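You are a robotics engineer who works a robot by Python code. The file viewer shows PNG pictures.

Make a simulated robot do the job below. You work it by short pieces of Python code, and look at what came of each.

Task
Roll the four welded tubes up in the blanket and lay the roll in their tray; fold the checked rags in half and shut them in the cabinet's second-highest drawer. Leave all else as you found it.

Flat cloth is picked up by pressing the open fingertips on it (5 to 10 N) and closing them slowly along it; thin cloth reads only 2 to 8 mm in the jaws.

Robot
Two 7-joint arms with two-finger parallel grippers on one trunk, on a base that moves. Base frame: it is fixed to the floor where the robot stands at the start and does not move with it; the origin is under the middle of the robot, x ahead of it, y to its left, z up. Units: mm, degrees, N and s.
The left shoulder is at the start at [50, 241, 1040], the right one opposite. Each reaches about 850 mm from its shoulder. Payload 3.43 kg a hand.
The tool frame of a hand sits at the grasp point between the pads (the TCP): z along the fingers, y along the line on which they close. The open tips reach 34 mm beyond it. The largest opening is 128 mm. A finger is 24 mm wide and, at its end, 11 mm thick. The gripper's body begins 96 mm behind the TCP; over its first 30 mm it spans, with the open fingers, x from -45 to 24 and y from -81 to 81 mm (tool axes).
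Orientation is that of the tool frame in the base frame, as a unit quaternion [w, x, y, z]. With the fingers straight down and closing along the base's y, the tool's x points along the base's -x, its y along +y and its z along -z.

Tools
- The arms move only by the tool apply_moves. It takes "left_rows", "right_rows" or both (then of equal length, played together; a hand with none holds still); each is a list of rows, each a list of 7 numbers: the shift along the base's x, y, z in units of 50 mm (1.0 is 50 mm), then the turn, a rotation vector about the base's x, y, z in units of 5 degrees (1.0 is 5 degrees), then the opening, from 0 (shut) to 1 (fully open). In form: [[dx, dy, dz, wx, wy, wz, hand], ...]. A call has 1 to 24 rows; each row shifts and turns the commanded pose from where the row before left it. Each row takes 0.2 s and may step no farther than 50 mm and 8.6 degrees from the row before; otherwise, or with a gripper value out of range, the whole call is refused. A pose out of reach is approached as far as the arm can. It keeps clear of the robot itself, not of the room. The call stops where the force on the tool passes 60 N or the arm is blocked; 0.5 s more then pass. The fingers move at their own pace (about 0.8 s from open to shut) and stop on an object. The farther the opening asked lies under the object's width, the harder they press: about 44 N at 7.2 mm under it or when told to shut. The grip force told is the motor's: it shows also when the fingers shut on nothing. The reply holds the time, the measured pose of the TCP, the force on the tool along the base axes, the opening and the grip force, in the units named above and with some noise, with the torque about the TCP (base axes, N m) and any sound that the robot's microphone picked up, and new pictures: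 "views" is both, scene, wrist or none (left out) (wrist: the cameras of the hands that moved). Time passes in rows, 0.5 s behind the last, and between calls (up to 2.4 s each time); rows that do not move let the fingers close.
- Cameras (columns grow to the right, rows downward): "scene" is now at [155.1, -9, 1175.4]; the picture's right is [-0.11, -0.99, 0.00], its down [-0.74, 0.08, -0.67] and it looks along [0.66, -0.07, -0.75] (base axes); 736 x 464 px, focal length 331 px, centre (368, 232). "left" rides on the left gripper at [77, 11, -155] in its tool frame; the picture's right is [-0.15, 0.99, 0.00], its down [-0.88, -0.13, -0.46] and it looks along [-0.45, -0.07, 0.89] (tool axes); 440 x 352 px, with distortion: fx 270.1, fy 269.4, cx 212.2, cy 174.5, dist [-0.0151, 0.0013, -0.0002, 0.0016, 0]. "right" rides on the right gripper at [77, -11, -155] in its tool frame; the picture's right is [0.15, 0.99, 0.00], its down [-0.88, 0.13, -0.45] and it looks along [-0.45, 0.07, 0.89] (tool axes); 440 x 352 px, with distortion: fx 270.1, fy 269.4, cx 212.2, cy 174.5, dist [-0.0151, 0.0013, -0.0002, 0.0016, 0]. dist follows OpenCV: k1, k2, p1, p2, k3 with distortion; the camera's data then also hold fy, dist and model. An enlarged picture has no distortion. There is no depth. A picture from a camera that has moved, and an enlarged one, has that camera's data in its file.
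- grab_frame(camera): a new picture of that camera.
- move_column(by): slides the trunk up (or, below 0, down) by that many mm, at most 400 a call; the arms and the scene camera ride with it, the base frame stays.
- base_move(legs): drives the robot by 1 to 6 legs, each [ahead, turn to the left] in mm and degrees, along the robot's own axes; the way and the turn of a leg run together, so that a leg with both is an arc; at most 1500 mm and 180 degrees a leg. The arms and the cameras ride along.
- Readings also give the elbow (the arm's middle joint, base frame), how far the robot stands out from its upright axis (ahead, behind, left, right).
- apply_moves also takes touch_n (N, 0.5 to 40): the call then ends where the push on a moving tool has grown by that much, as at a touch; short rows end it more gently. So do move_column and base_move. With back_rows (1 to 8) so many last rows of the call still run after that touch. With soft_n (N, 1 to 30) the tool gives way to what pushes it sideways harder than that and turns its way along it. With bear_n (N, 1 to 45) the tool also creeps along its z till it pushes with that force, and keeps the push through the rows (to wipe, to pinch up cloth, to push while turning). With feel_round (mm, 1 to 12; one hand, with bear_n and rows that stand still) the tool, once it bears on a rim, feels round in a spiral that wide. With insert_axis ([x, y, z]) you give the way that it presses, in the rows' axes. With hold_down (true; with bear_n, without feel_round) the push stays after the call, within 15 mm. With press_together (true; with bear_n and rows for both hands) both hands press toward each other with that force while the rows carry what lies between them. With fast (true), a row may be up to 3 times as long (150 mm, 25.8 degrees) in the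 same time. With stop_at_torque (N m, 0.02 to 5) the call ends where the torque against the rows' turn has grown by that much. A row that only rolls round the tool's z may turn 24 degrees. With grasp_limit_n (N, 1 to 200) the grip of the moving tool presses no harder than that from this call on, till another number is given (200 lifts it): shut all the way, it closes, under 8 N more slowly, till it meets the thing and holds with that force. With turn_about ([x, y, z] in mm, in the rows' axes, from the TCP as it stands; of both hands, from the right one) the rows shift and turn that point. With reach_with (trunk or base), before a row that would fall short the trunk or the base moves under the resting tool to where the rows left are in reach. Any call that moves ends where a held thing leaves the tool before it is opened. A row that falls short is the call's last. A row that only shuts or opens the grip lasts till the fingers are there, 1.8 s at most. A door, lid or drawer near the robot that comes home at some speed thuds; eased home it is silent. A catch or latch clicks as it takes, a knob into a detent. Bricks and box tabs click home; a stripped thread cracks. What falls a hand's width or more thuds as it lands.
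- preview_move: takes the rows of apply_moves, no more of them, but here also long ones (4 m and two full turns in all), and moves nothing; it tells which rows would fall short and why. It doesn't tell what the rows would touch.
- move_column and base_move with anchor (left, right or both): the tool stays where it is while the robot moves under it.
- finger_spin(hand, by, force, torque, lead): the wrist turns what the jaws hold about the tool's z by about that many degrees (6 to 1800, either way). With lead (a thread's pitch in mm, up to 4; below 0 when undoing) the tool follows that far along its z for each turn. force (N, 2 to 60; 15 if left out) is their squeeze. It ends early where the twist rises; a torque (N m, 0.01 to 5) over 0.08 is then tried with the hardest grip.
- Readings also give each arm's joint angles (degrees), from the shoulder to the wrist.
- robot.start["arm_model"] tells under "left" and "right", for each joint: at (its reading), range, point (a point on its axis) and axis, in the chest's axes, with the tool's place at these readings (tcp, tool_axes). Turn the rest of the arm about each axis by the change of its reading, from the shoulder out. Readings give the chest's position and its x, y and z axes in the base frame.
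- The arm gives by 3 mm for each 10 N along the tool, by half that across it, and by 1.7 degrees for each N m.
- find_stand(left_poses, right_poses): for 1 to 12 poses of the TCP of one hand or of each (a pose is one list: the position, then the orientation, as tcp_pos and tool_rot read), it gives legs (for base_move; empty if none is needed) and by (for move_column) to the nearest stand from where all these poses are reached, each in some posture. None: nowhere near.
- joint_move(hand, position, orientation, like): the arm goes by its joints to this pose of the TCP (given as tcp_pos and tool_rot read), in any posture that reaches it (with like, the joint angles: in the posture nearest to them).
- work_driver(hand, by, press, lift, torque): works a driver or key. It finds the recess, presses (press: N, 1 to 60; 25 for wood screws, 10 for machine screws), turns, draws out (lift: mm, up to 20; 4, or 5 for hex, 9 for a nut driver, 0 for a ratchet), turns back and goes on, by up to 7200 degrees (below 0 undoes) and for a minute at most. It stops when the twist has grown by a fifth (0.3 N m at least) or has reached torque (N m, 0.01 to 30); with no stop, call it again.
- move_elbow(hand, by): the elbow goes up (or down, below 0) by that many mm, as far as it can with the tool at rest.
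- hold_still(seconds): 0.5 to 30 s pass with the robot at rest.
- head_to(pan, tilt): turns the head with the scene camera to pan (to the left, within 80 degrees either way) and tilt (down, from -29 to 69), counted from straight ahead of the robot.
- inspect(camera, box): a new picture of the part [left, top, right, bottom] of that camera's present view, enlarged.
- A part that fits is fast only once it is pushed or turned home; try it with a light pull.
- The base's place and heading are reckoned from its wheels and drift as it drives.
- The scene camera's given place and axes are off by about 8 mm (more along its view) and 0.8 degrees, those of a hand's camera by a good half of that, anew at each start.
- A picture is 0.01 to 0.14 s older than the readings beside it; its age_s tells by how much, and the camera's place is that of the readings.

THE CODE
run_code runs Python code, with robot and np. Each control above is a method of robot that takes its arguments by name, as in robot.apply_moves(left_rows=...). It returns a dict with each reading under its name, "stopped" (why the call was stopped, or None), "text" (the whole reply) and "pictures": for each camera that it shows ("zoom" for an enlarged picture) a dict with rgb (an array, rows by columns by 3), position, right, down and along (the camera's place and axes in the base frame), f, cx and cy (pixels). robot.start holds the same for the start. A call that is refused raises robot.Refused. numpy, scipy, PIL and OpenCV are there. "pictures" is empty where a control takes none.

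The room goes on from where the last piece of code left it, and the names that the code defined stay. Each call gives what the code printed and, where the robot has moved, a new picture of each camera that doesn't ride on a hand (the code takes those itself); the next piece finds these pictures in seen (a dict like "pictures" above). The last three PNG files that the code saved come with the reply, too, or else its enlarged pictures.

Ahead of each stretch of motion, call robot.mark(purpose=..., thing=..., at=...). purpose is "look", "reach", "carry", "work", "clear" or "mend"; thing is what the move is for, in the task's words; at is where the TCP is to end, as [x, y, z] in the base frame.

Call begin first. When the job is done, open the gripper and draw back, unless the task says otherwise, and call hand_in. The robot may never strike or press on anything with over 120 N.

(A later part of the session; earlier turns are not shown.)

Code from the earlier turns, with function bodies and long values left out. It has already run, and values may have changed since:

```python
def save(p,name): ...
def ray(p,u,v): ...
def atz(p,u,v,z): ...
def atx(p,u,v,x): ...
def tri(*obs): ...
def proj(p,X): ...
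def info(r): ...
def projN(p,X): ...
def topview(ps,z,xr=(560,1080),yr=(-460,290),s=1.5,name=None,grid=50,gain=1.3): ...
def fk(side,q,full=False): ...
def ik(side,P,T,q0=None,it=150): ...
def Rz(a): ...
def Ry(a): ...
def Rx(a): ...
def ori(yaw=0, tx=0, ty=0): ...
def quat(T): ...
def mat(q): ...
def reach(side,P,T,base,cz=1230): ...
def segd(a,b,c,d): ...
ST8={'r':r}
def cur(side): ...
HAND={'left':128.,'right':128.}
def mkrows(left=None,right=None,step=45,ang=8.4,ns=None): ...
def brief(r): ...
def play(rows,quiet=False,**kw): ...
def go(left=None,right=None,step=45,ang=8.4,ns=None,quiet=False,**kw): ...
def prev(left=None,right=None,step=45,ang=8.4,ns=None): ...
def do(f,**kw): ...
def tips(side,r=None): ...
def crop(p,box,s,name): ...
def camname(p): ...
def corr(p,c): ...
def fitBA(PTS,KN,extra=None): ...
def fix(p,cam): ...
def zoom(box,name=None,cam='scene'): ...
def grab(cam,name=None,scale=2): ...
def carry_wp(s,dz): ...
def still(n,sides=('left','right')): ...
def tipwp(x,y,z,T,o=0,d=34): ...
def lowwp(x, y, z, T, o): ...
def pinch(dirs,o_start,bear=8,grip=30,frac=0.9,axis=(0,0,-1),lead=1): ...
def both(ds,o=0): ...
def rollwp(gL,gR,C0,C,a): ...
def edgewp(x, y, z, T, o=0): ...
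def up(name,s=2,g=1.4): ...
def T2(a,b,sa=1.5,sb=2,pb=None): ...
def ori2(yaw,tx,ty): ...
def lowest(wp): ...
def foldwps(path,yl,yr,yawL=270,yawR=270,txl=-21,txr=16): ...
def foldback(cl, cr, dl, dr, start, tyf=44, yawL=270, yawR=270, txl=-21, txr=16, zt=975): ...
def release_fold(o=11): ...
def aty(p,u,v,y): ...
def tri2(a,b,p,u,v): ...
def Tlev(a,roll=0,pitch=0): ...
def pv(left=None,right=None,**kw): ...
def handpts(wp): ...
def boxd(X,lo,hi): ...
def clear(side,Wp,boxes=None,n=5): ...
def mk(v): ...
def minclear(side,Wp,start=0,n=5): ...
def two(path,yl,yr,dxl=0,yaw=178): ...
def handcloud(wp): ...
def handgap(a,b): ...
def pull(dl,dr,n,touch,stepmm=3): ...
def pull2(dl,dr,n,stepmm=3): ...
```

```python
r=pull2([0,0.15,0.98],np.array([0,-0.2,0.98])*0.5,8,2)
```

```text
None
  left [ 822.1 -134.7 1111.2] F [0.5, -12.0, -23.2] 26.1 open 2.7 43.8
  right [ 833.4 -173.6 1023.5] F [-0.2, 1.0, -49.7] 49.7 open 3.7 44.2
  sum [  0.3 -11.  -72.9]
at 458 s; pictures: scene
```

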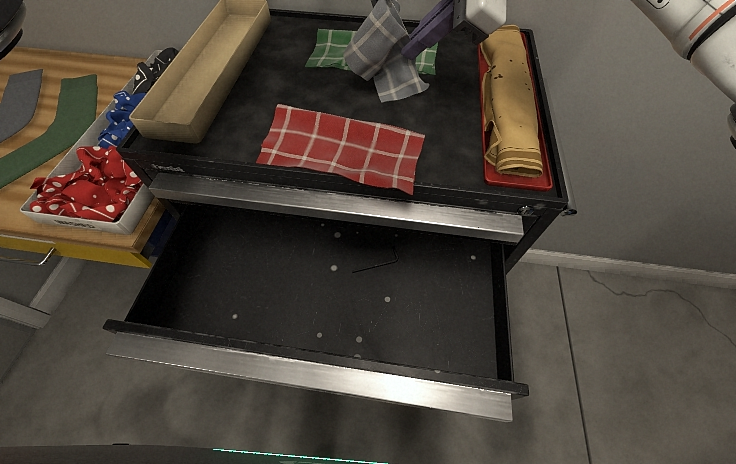

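```python
r=pull2([0,0,-1],[0,0.1,-1],5,11)
PL,TL,_=cur('left'); PR,TR,_=cur('right')
TR2=ori2(165,6,24)
WL=[(PL+[-12,25,-30],TL,0),(PL+[-14,30,-34],TL,30),tipwp(775,10,1070,ori2(172,-15,27),30),tipwp(760,30,1075,ori2(172,-10,27),30)]
WR=[(PR+[-8,-12,-6],TR,0),(PR+[-8,-12,-6],TR,0),tipwp(805,-200,990,ori2(120,22,25),0),tipwp(790,-215,974,TR2,0)]
print(pv(WL,WR,step=30)); print([handgap(a,b) for a,b in zip(WL,WR)],lowest(WR[-1]))
```

```text
None
  left [ 818.3 -125.1 1076.9] F [0.6, 0.9, 0.4] 1.2 open 2.7 44.2
  right [ 832.8 -163.6 1007.4] F [-1.8, -2.8, -0.3] 3.3 open 3.4 44.0
  sum [-1.2 -1.9  0.1]
every row is in reach
[71, 68, 149, 128] (967.8, 1059.5)
at 460 s; pictures: scene
```

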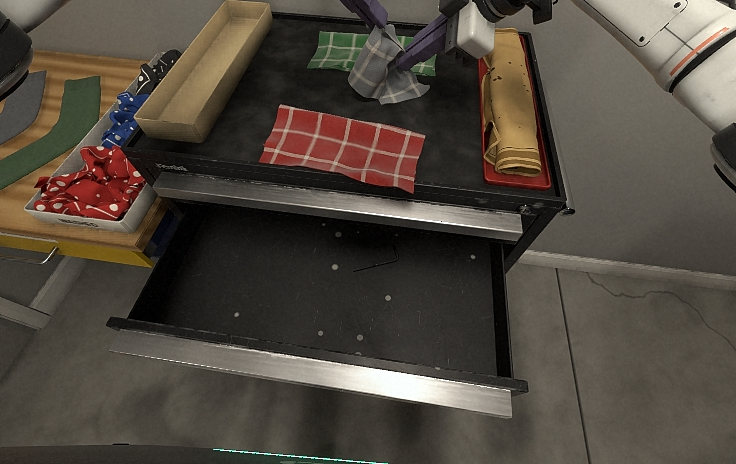

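```python
WL[0]=(PL+[-12,14,-40],TL,0); WL[1]=(PL+[-14,18,-42],TL,30)
print([handgap(a,b) for a,b in zip(WL,WR)])
r=go(WL,WR,step=25,ns=[0,3,0,0],quiet=True); print(r['stopped'])
r=pull(None,[-0.95,-0.3,0],15,40,4)
pr=grab('right','r.png'); up('r.png',1,1.6)
A=zoom([320,30,470,125],'z.png'); up('z.png',2,1.6)
```

```text
[57, 54, 149, 128]
None
None
  left [ 763.8   29.8 1071.5] F [-0.7, 1.5, 0.2] 1.7 open 29.8 0.1
  right [ 750.4 -231.3  970.2] F [35.6, 13.5, -10.1] 39.4 open 3.4 43.7
at 468 s; pictures: scene, r.png, z.png
```

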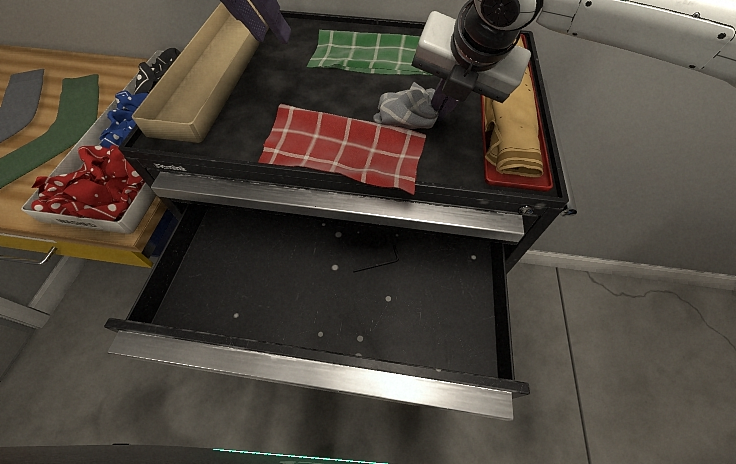

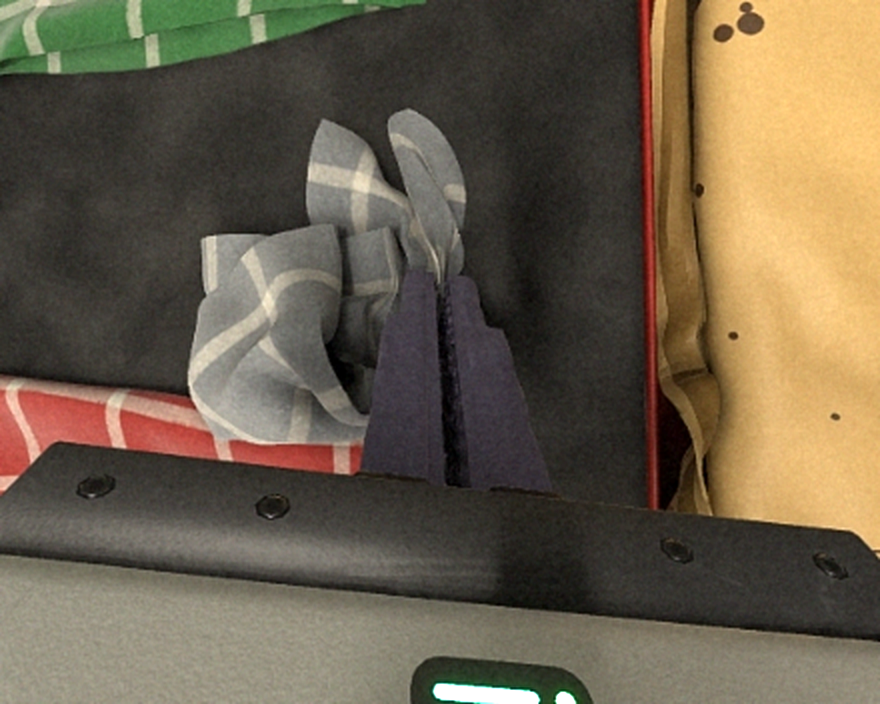

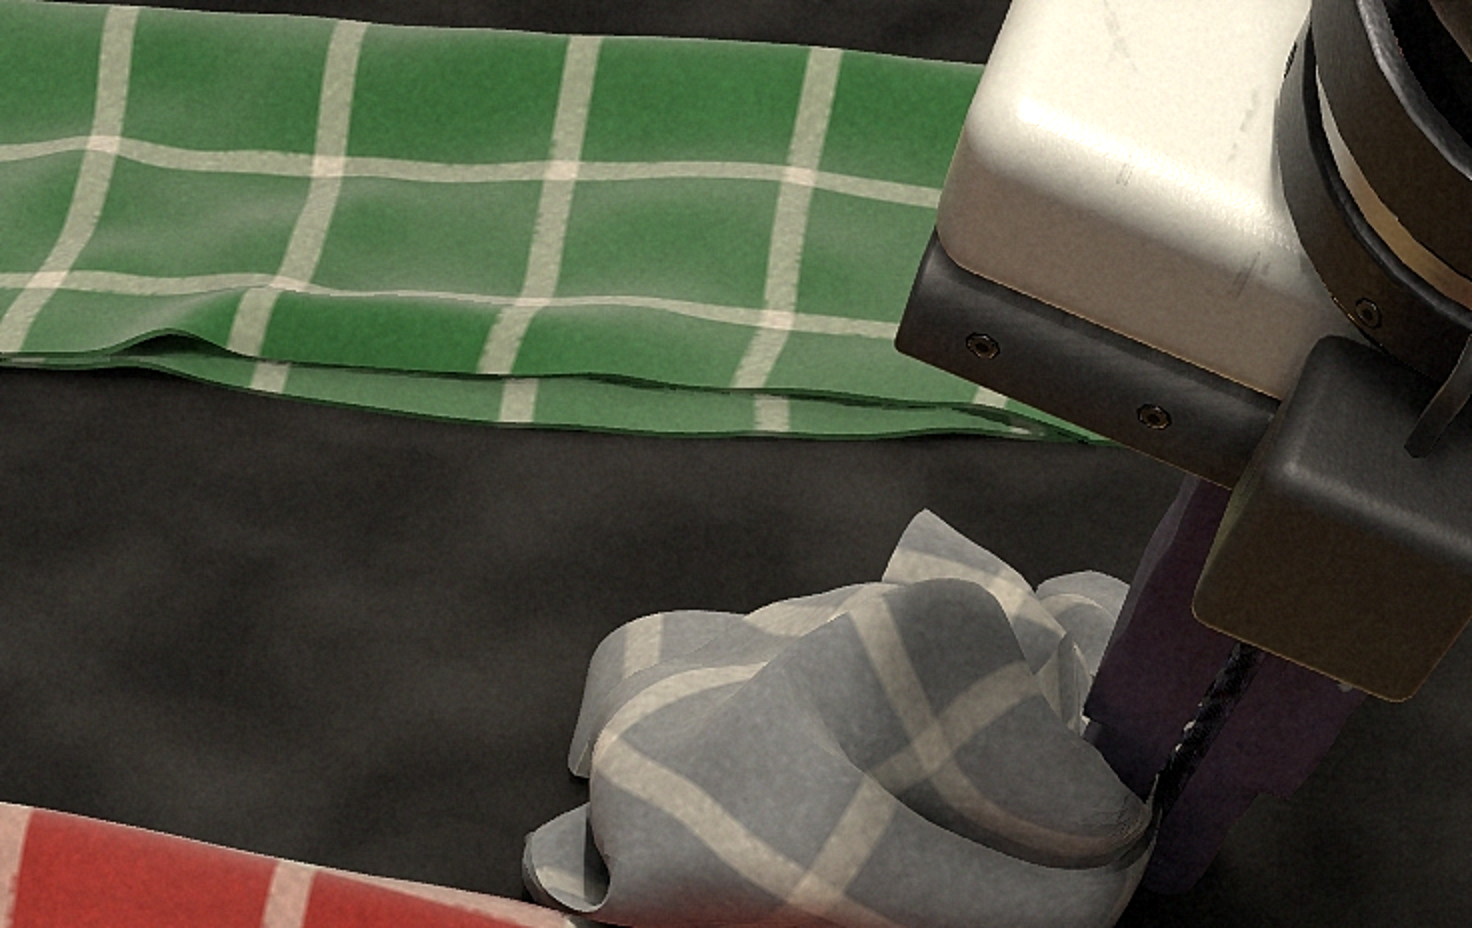

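```python
for q in [(392,148),(405,110),(390,125)]: print(q,np.round(atz(pr,q[0]/2,q[1]/2,960),1))
print('green corner',np.round(atz(pr,424/2,2/2,960),1))
pr=zoom([170,35,260,145],'r.png','right'); up('r.png',2,1.5)
```

```text
(392, 148) [ 814.5 -214.6  960. ]
(405, 110) [ 829.3 -220.7  960. ]
(390, 125) [ 823.9 -214.2  960. ]
green corner [ 871.8 -230.5  960. ]
at 468 s; pictures: r.png
```

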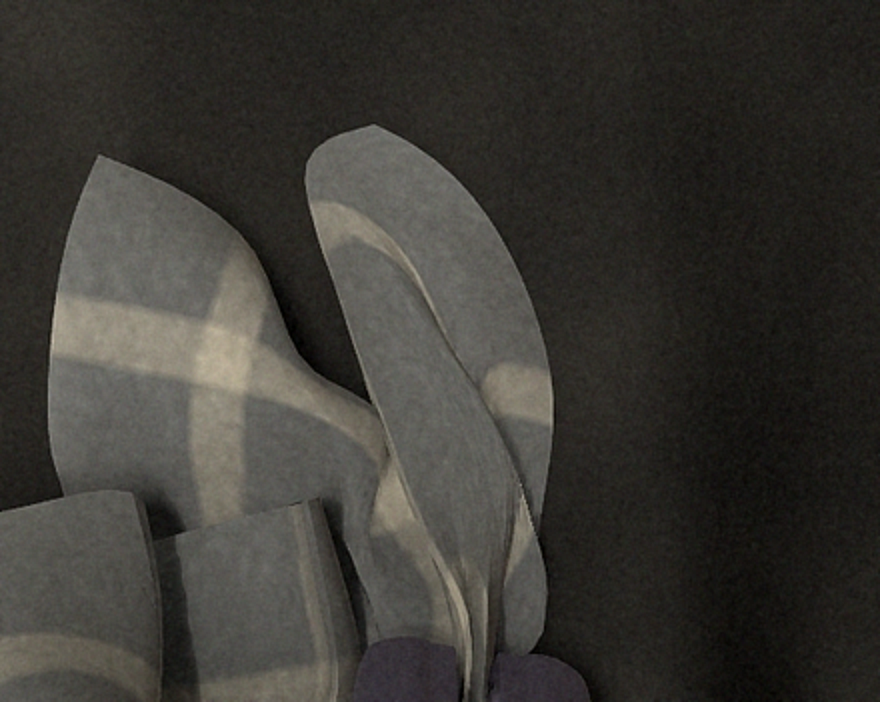

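```python
def rel(side,wps,step,**kw):
    # relative waypoints from the commanded pose: (dxyz, rotvec deg)
    rows=[]
    for d,rv in wps:
        d=np.array(d,float); rv=np.array(rv,float); k=max(1,int(np.ceil(np.linalg.norm(d)/step)),int(np.ceil(np.linalg.norm(rv)/8)))
        rows+=[[*(float(x) for x in d/k/50),*(float(x) for x in rv/k/5),HAND[side]/128]]*k
    r=play({side:rows},True,**kw); P,T,o=cur(side)
    print(r['stopped'],'|',side,np.round(P+34*T[:,2],1),'F',r[side+'_force'],round(float(np.linalg.norm(r[side+'_force'])),1),'open',o,r[side+'_grasp_force'])
    return r
print(HAND)
r=rel('right',[([-35,-38,3],[0,0,0]),([-65,-4,5],[0,5,8])],7,touch_n=16)
pr=grab('right','r.png'); up('r.png',1,1.5)
```

```text
{'left': 30.0, 'right': 0}
None | right [ 648.4 -274.2  974.7] F [35.7, 10.0, -14.2] 39.7 open 3.4 44.1
at 473 s; pictures: scene, r.png
```

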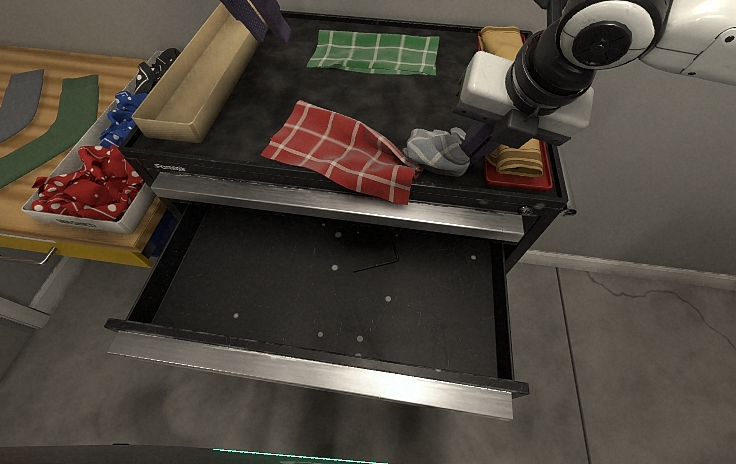

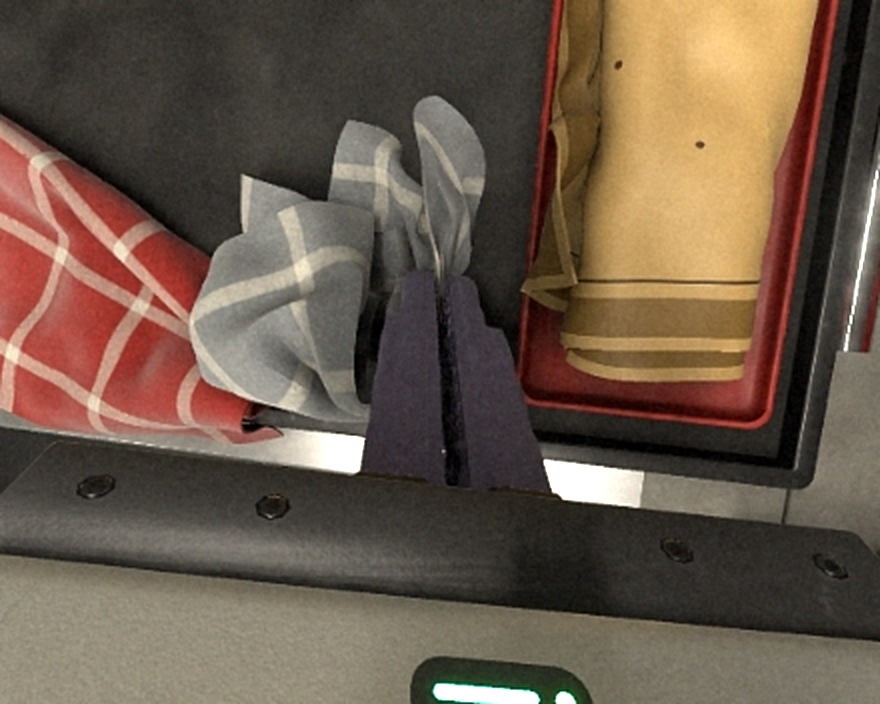

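```python
print('spot',np.round(atz(pr,418/2,130/2,960),1))
A=zoom([250,80,510,230],'z.png'); up('z.png',2,1.5)
pr=zoom([60,100,240,244],'r.png','right'); up('r.png',2,1.4)
```

```text
spot [ 716.2 -260.4  960. ]
at 473 s; pictures: z.png, r.png
```

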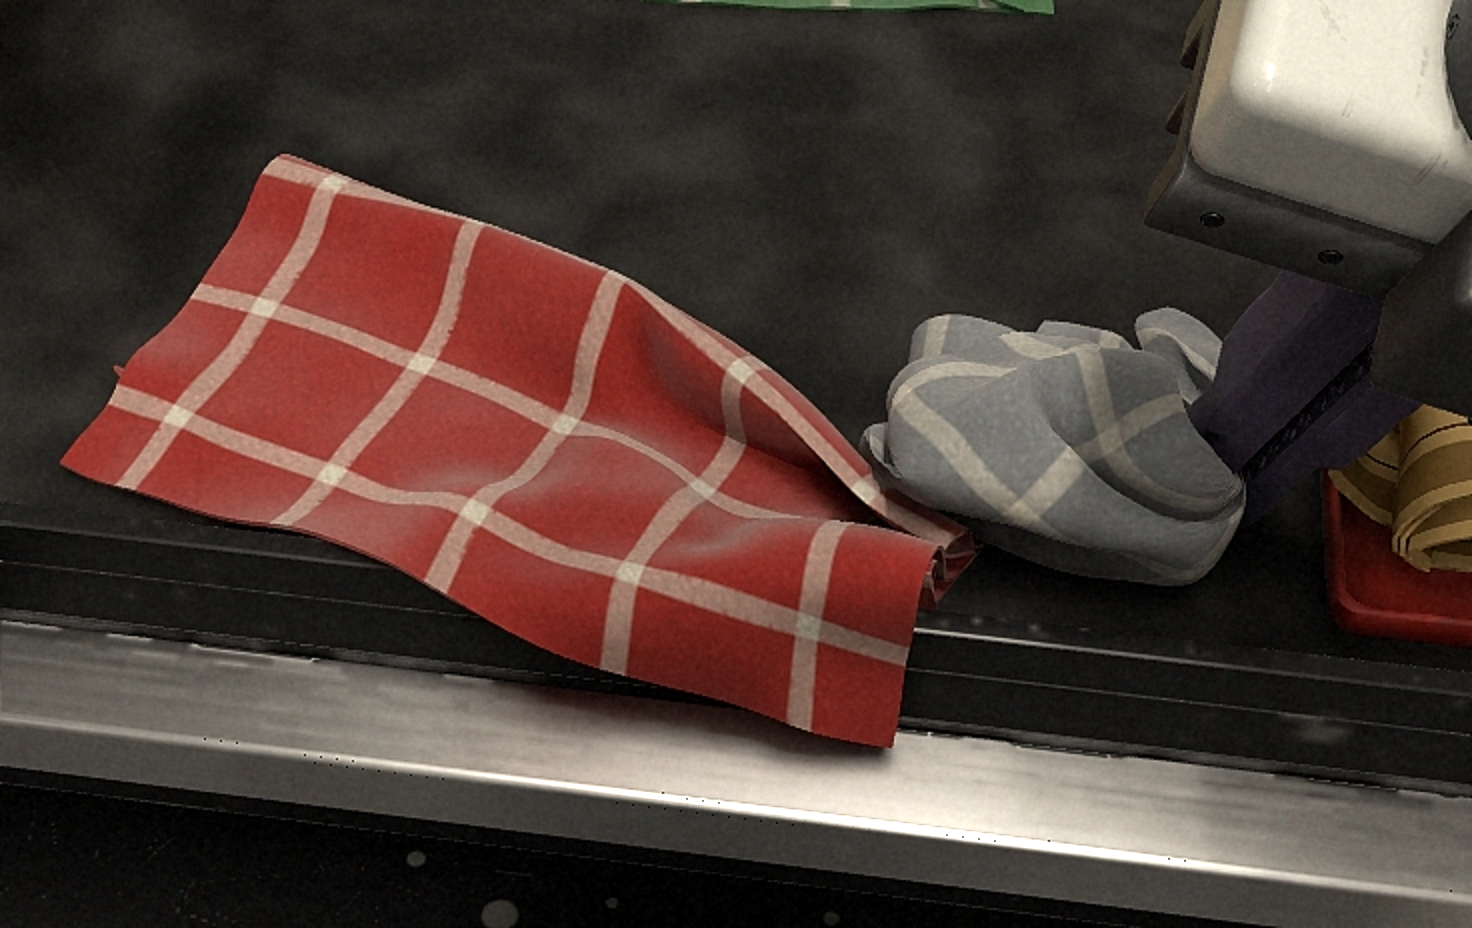

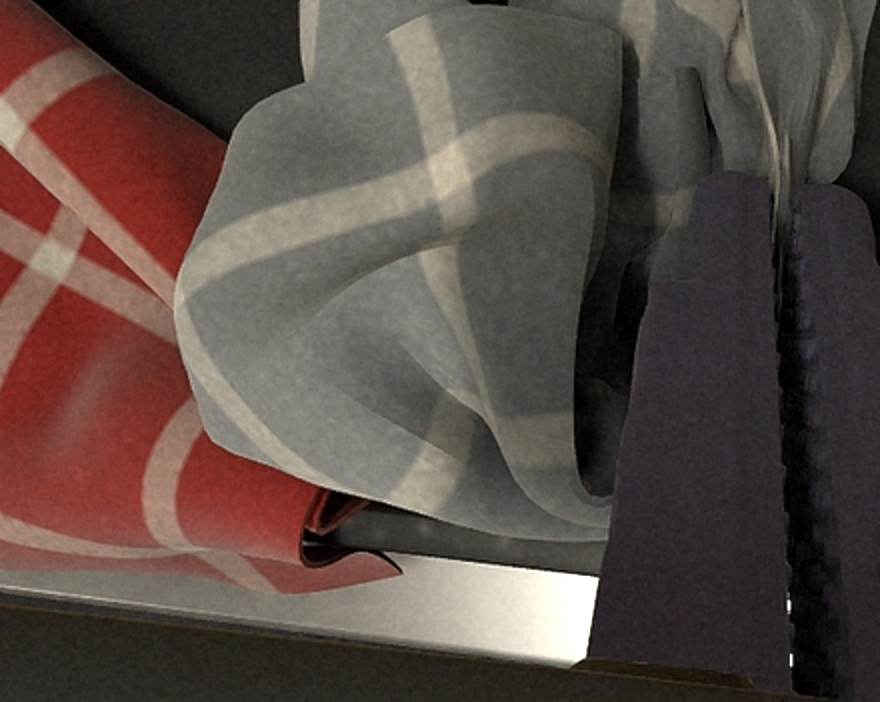

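```python
r=rel('right',[([-8,-16,20],[0,0,0]),([-32,-14,2],[0,4,0]),([-38,-2,-2],[0,4,0])],7,touch_n=16)
pr=grab('right','r.png'); up('r.png',1,1.5)
A=zoom([330,110,560,240],'z.png'); up('z.png',2,1.5)
```

```text
None | right [ 565.9 -306.2  988.9] F [38.3, 11.9, -23.9] 46.7 open 3.4 43.1
at 479 s; pictures: scene, r.png, z.png
```

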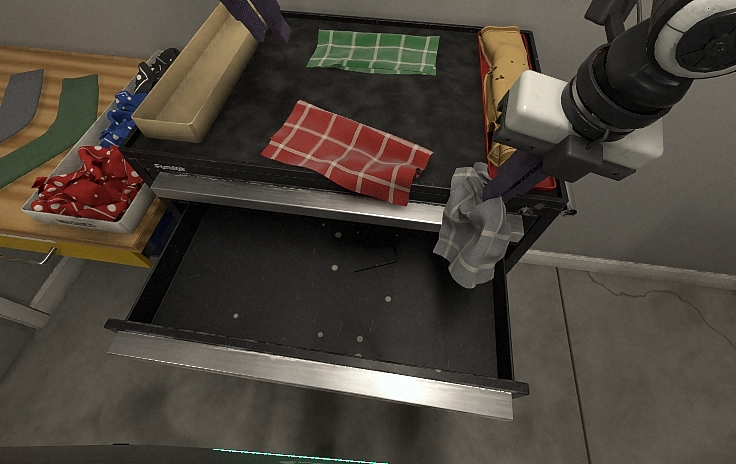

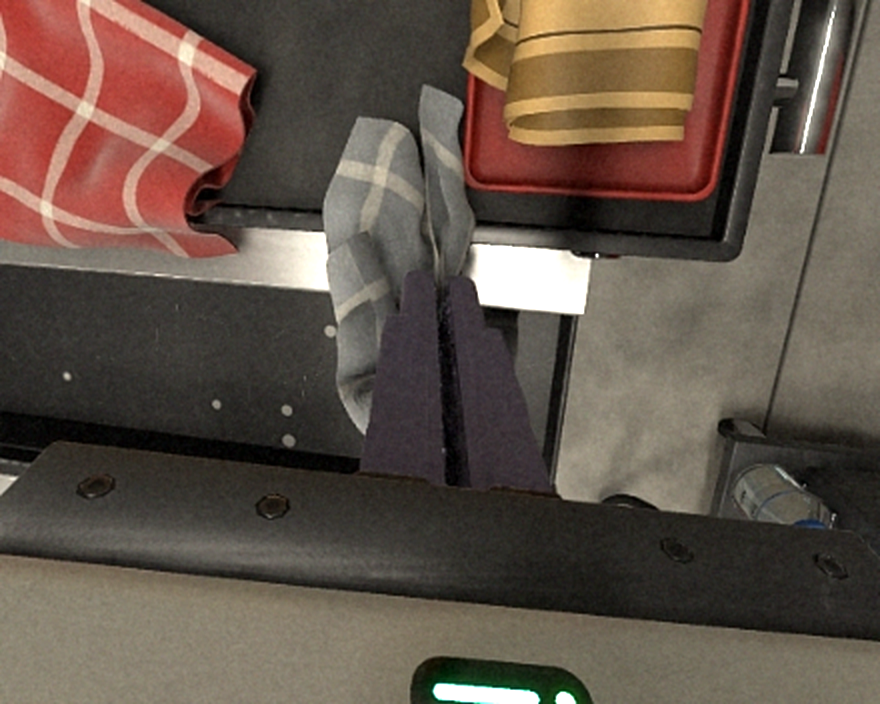

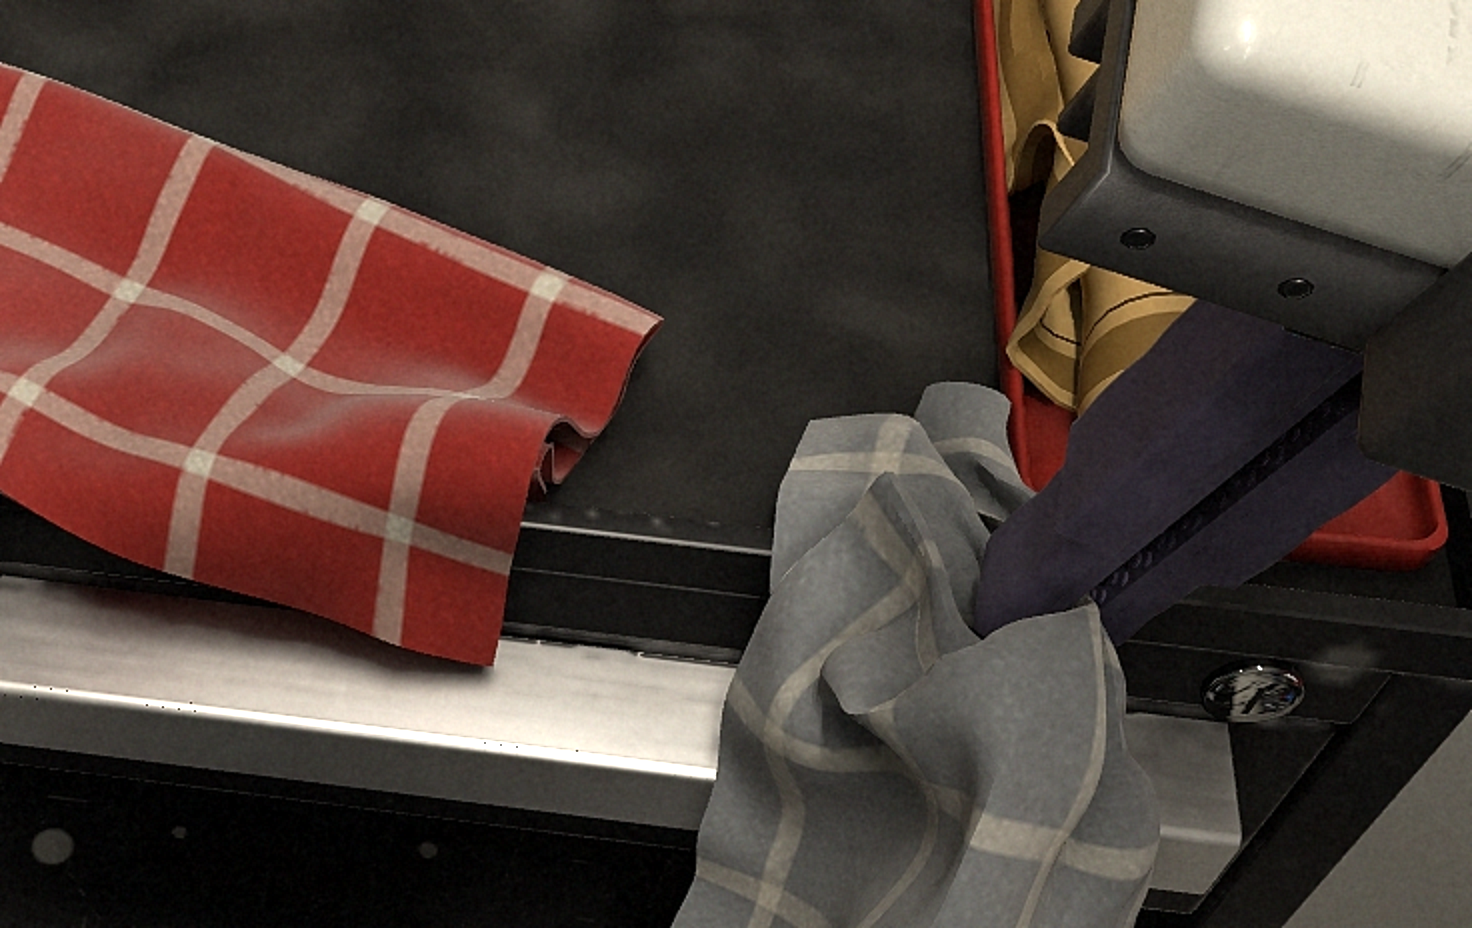

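```python
print('spot',np.round(atz(pr,423/2,130/2,960),1))
r=rel('right',[([-44,6,0],[0,0,0])],3,touch_n=10)
pr=zoom([160,20,280,150],'r.png','right'); up('r.png',2,1.7)
A=zoom([420,130,540,230],'z.png'); up('z.png',2,1.6)
```

```text
spot [ 631.7 -293.4  960. ]
stopped in row 8 (right hand): the force on the tool changed by as much as was asked; the commanded pose now lies on the row's line, as far along as the tool got | right [ 557.6 -306.   988. ] F [16.6, 3.4, -10.7] 20.0 open 3.4 44.0
at 482 s; pictures: scene, r.png, z.png
```

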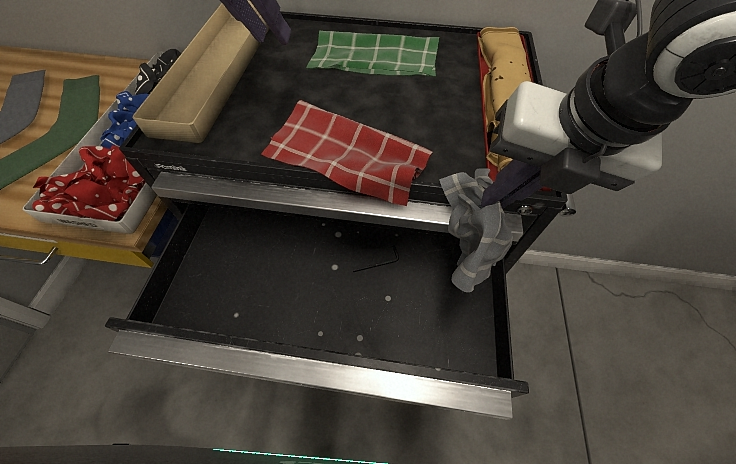

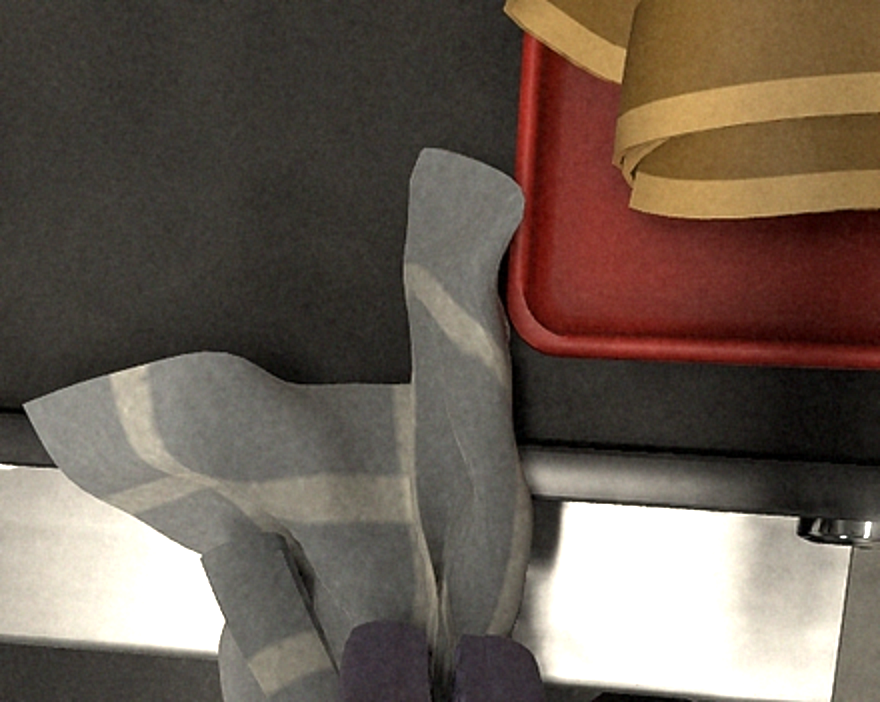

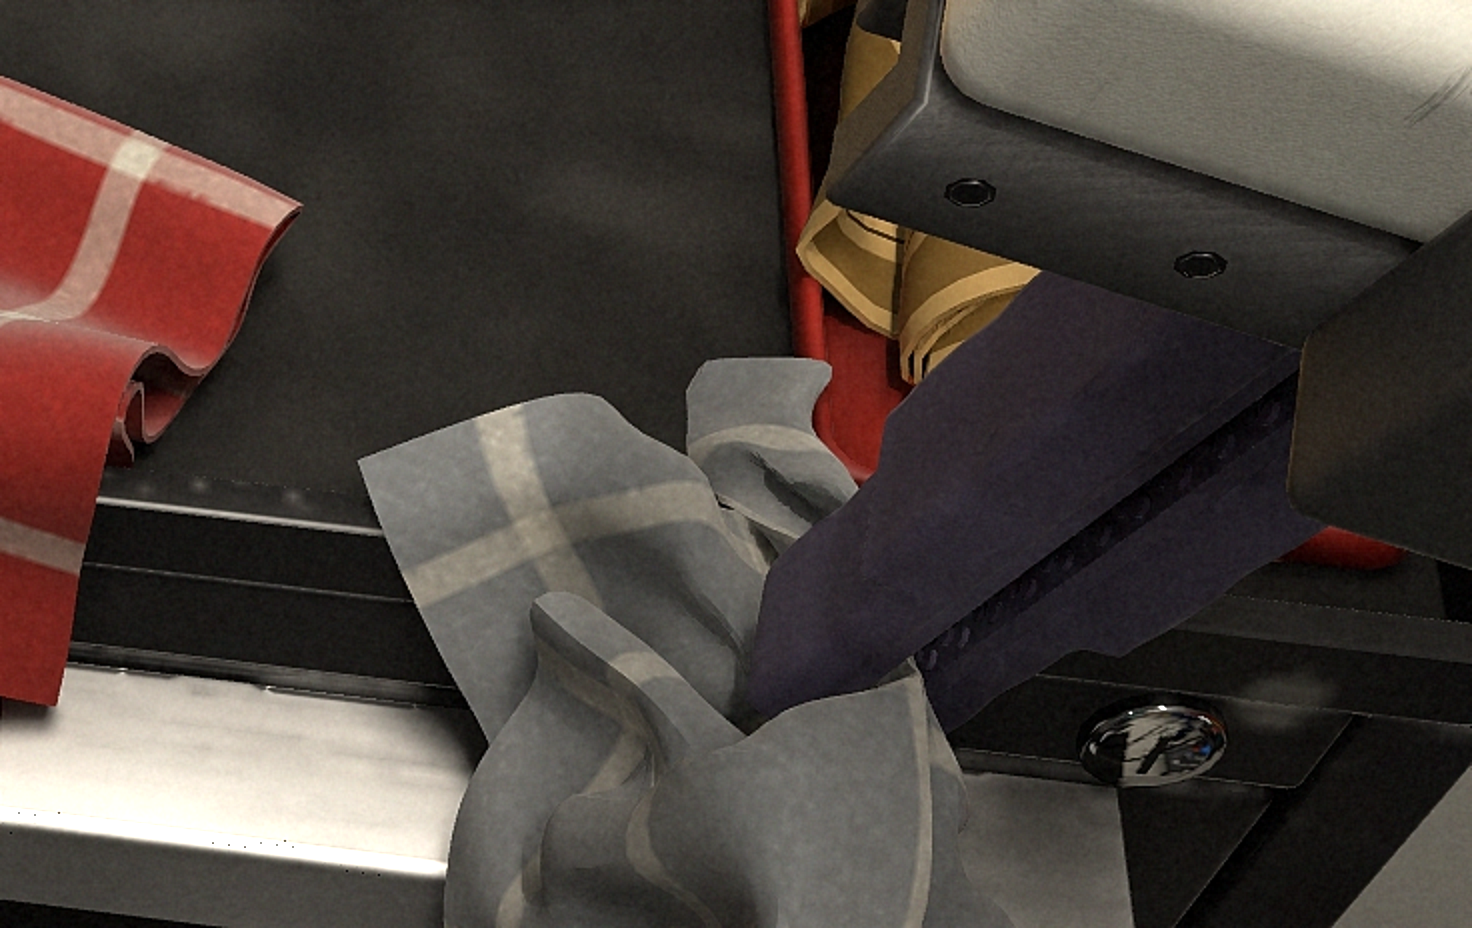

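```python
ps=grab('scene','s.png',2)
pz=zoom((330,170,600,400),'z.png')
pr=grab('right','r.png',2)
for s in ('left','right'):
    P,T,o=cur(s); print(s,np.round(P+34*T[:,2],1),np.round(T,2).tolist(),o,ST8['r'][s+'_force'])
print(proj(ps,(620,-295,960)), proj(pr,(620,-295,960)))
```

```text
left [ 761.8   28.8 1072.4] [[0.87, -0.2, 0.45], [-0.14, -0.98, -0.17], [0.47, 0.09, -0.88]] 29.8 [0.3, 2.2, 0.4]
right [ 557.6 -306.   988. ] [[0.96, -0.1, 0.25], [-0.14, -0.98, 0.15], [0.23, -0.18, -0.96]] 3.4 [16.6, 3.4, -10.7]
[475.519 178.831] [213.397  70.643]
at 483 s; pictures: s.png, z.png, r.png
```

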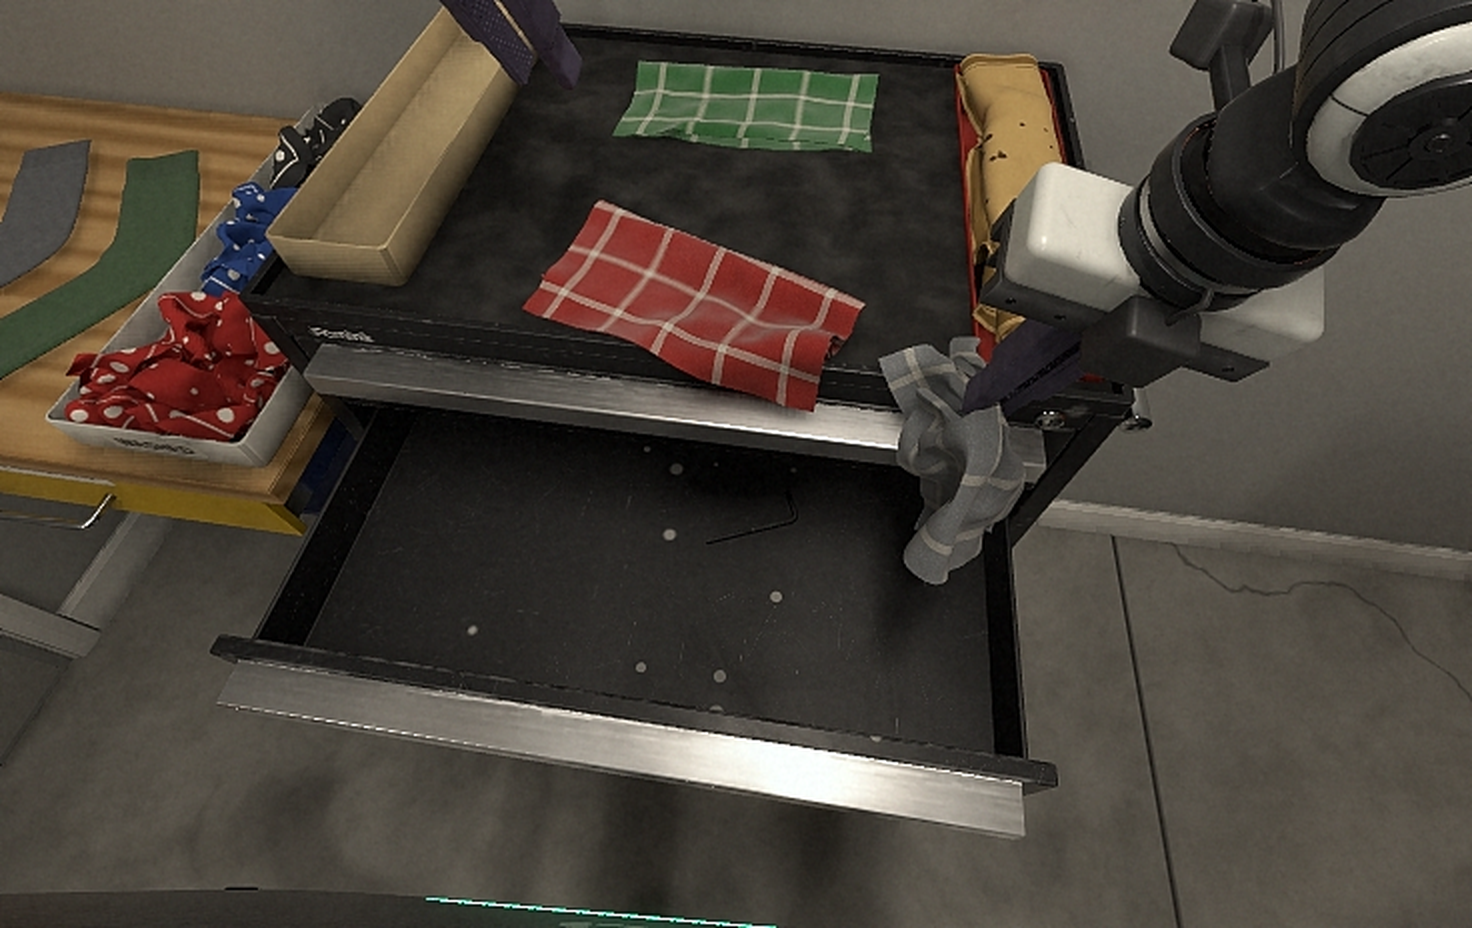

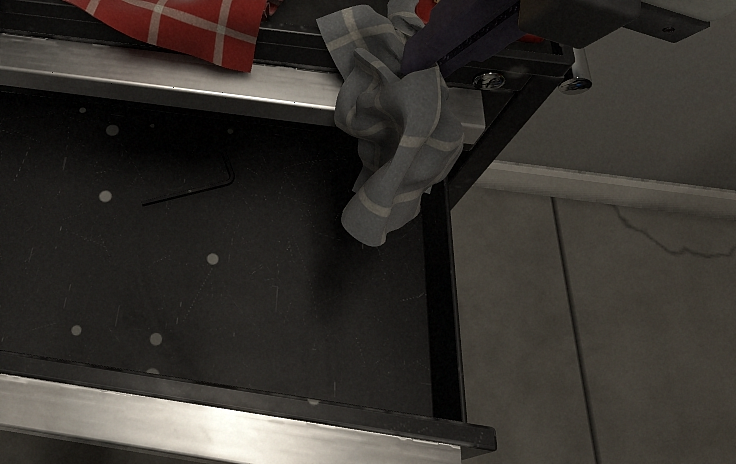

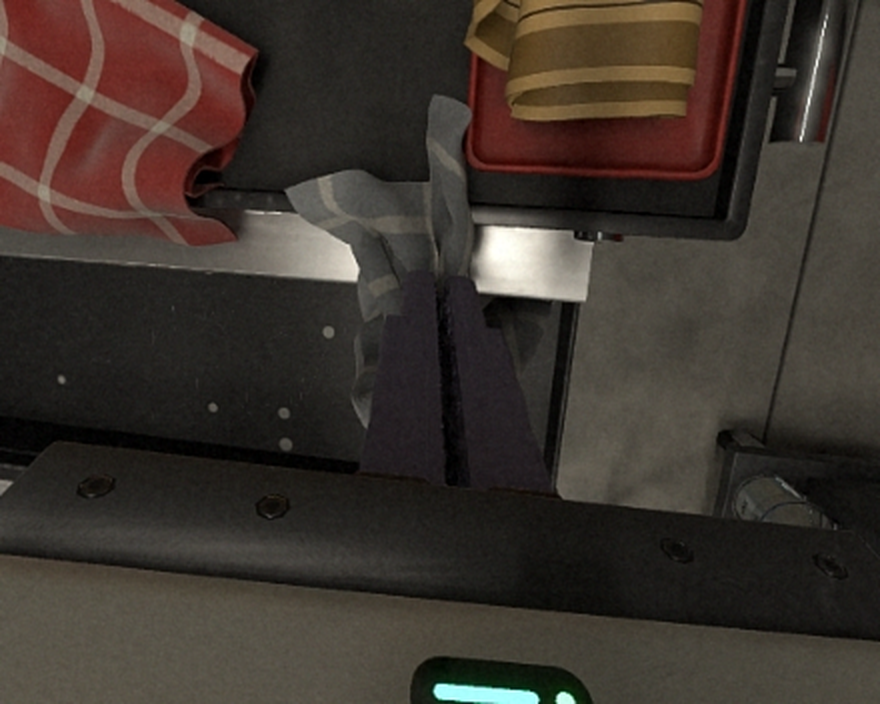

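```python
pzr=zoom((160,30,280,150),'zr.png',cam='right'); up('zr.png',2,1.8)
pzs=zoom((430,150,520,220),'zs.png'); up('zs.png',1.5,1.8)
pl=grab('left','l.png',2)
print(pzr['rgb'].shape,pzs['rgb'].shape)
```

```text
(351, 440, 3) (464, 736, 3)
at 483 s; pictures: zr.png, zs.png, l.png
```

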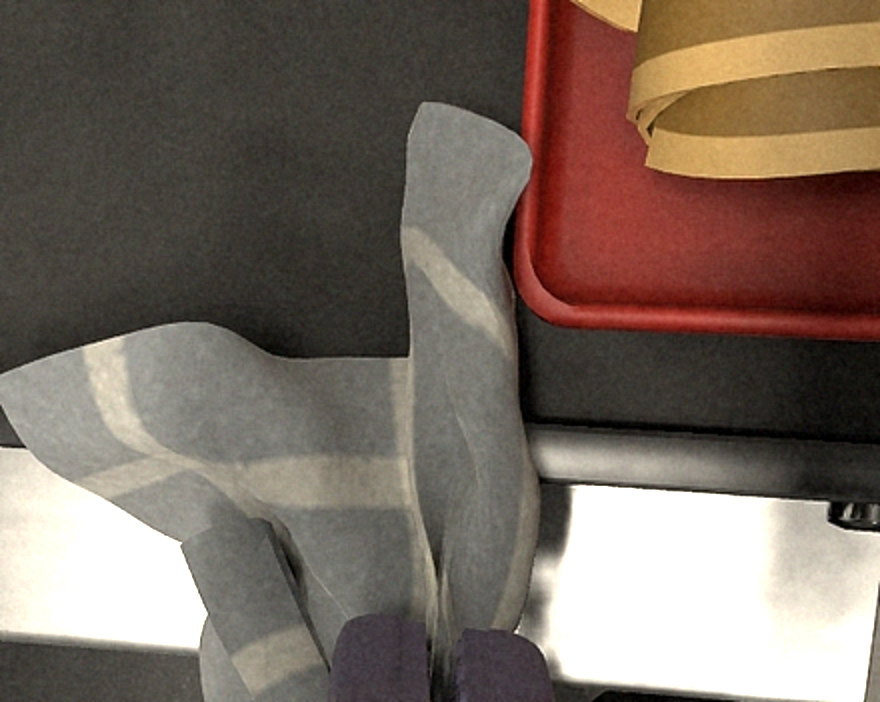

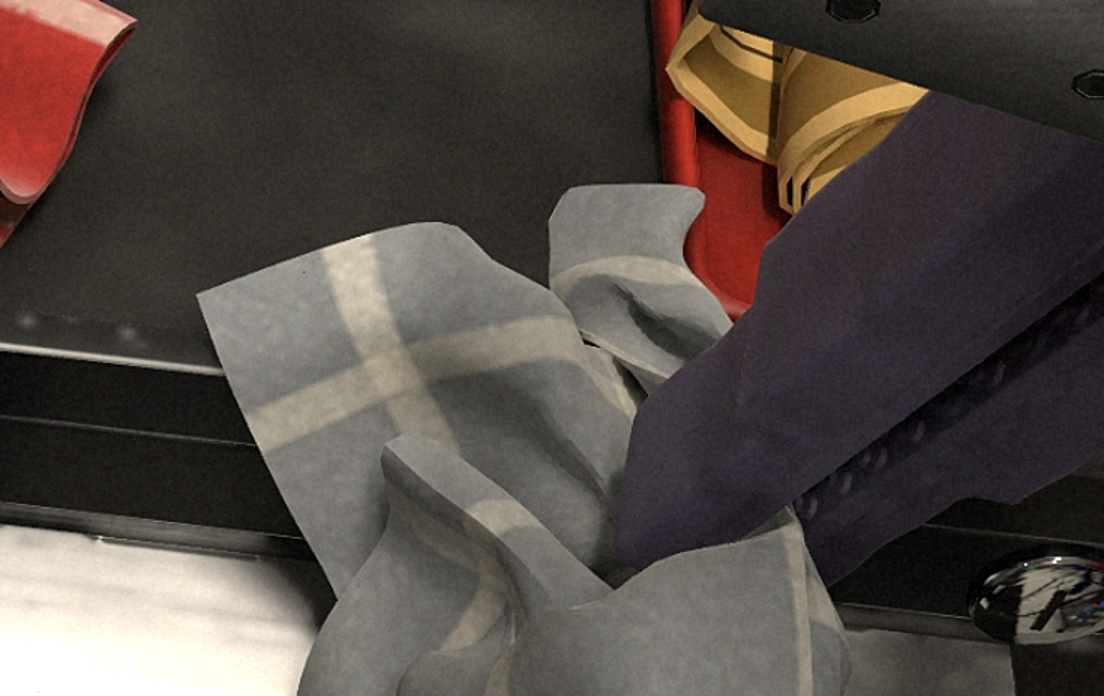

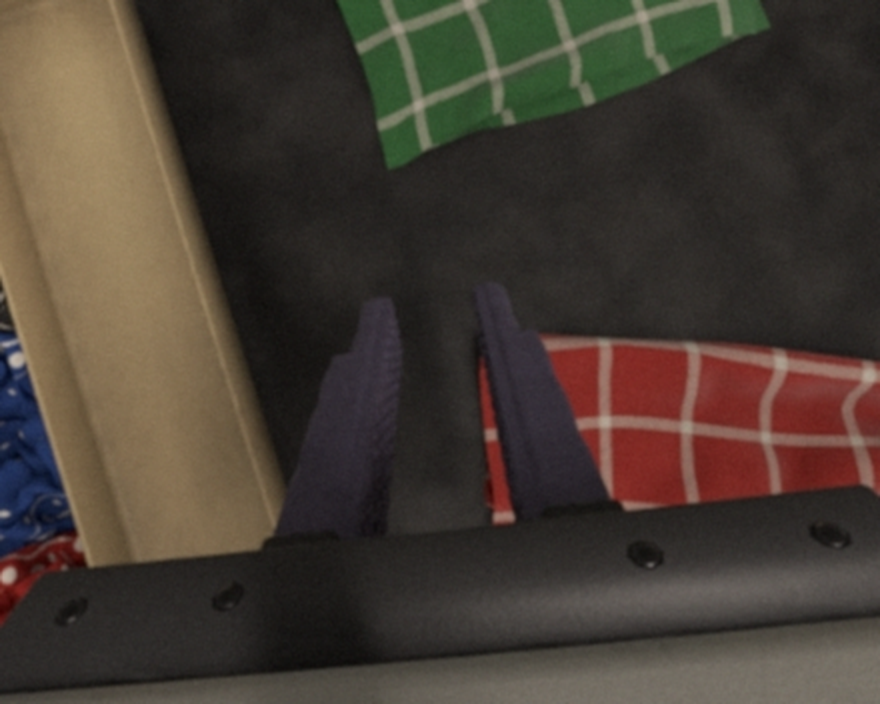

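```python
print(atz(pzr,220,145,960), atz(pzr,210,120,965), atz(pzr,350,215,960),atz(pzr,350,248,969))
robot.mark(purpose="mend",thing="checked rags",at=[522.0,-303.0,1032.0])
r=rel('right',[((7,4,11),(0,0,0))],4)
r=rel('right',[((-28,0,0),(0,0,0))],2.0,touch_n=33)
pzr=zoom((160,20,280,140),'zr.png',cam='right'); up('zr.png',2,1.8)
```

```text
[ 613.452 -300.737  960.   ] [ 619.404 -298.21   965.   ] [ 595.591 -338.985  960.   ] [ 586.443 -339.404  969.   ]
None | right [ 563.6 -302.7  997. ] F [14.4, 4.3, -18.8] 24.1 open 3.4 44.2
stopped in row 14 (right hand): the force on the tool changed by as much as was asked; the commanded pose now lies on the row's line, as far along as the tool got | right [ 557.4 -303.6  990.6] F [16.3, 1.6, -12.1] 20.4 open 3.4 44.0
at 488 s; pictures: scene, zr.png
```

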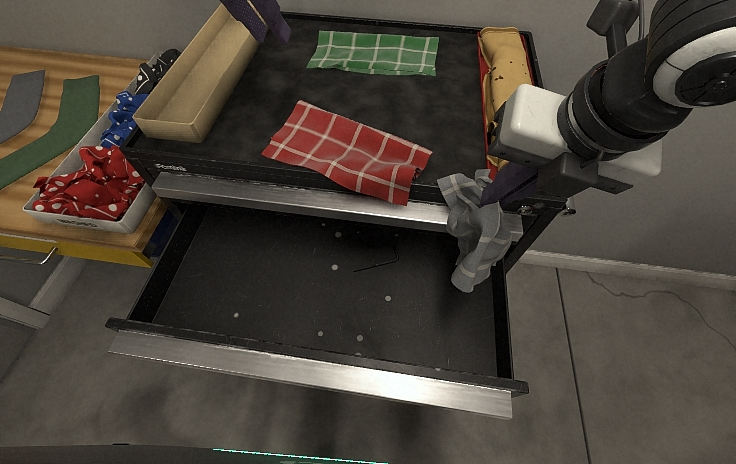

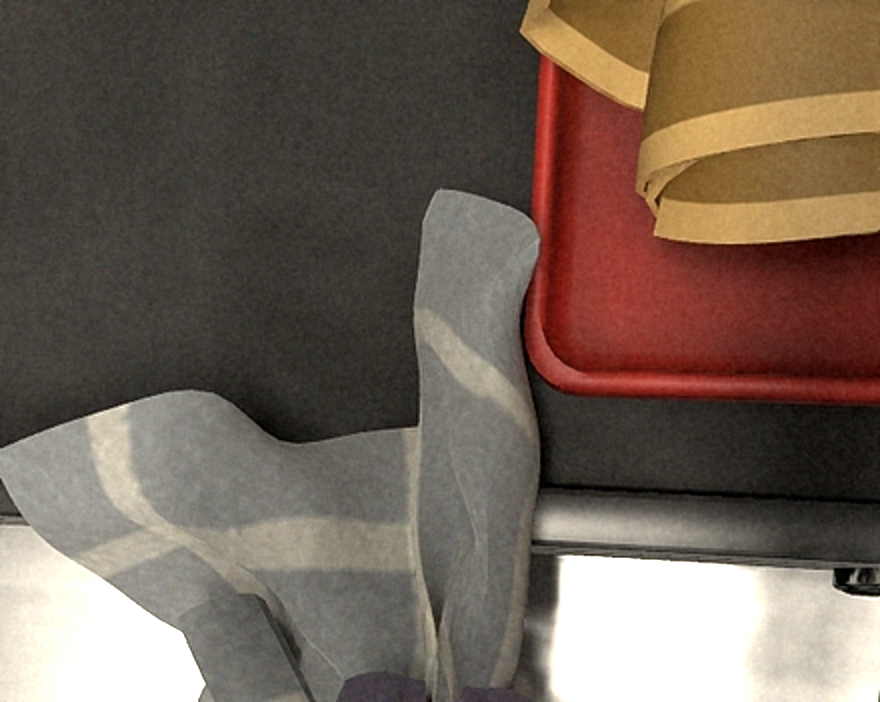

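```python
robot.mark(purpose="mend",thing="checked rags",at=[600.0,-303.0,1045.0])
r=rel('right',[((13,1,11),(0,0,0)),((15,1,7),(0,0,0))],5)
r=rel('right',[((25,2,1),(0,0,0))],5)
pr=grab('right','r.png',2)
pzr=zoom((160,70,280,190),'zr.png',cam='right'); up('zr.png',2,1.8)
pzs=zoom((430,140,520,210),'zs.png'); up('zs.png',1.5,1.8)
```

```text
None | right [ 579.  -303.2 1007. ] F [6.3, 2.8, -18.3] 19.6 open 3.4 44.0
None | right [ 602.7 -300.6 1014.7] F [-0.5, 0.8, -21.8] 21.8 open 3.4 43.9
at 492 s; pictures: scene, r.png, zr.png, zs.png
```

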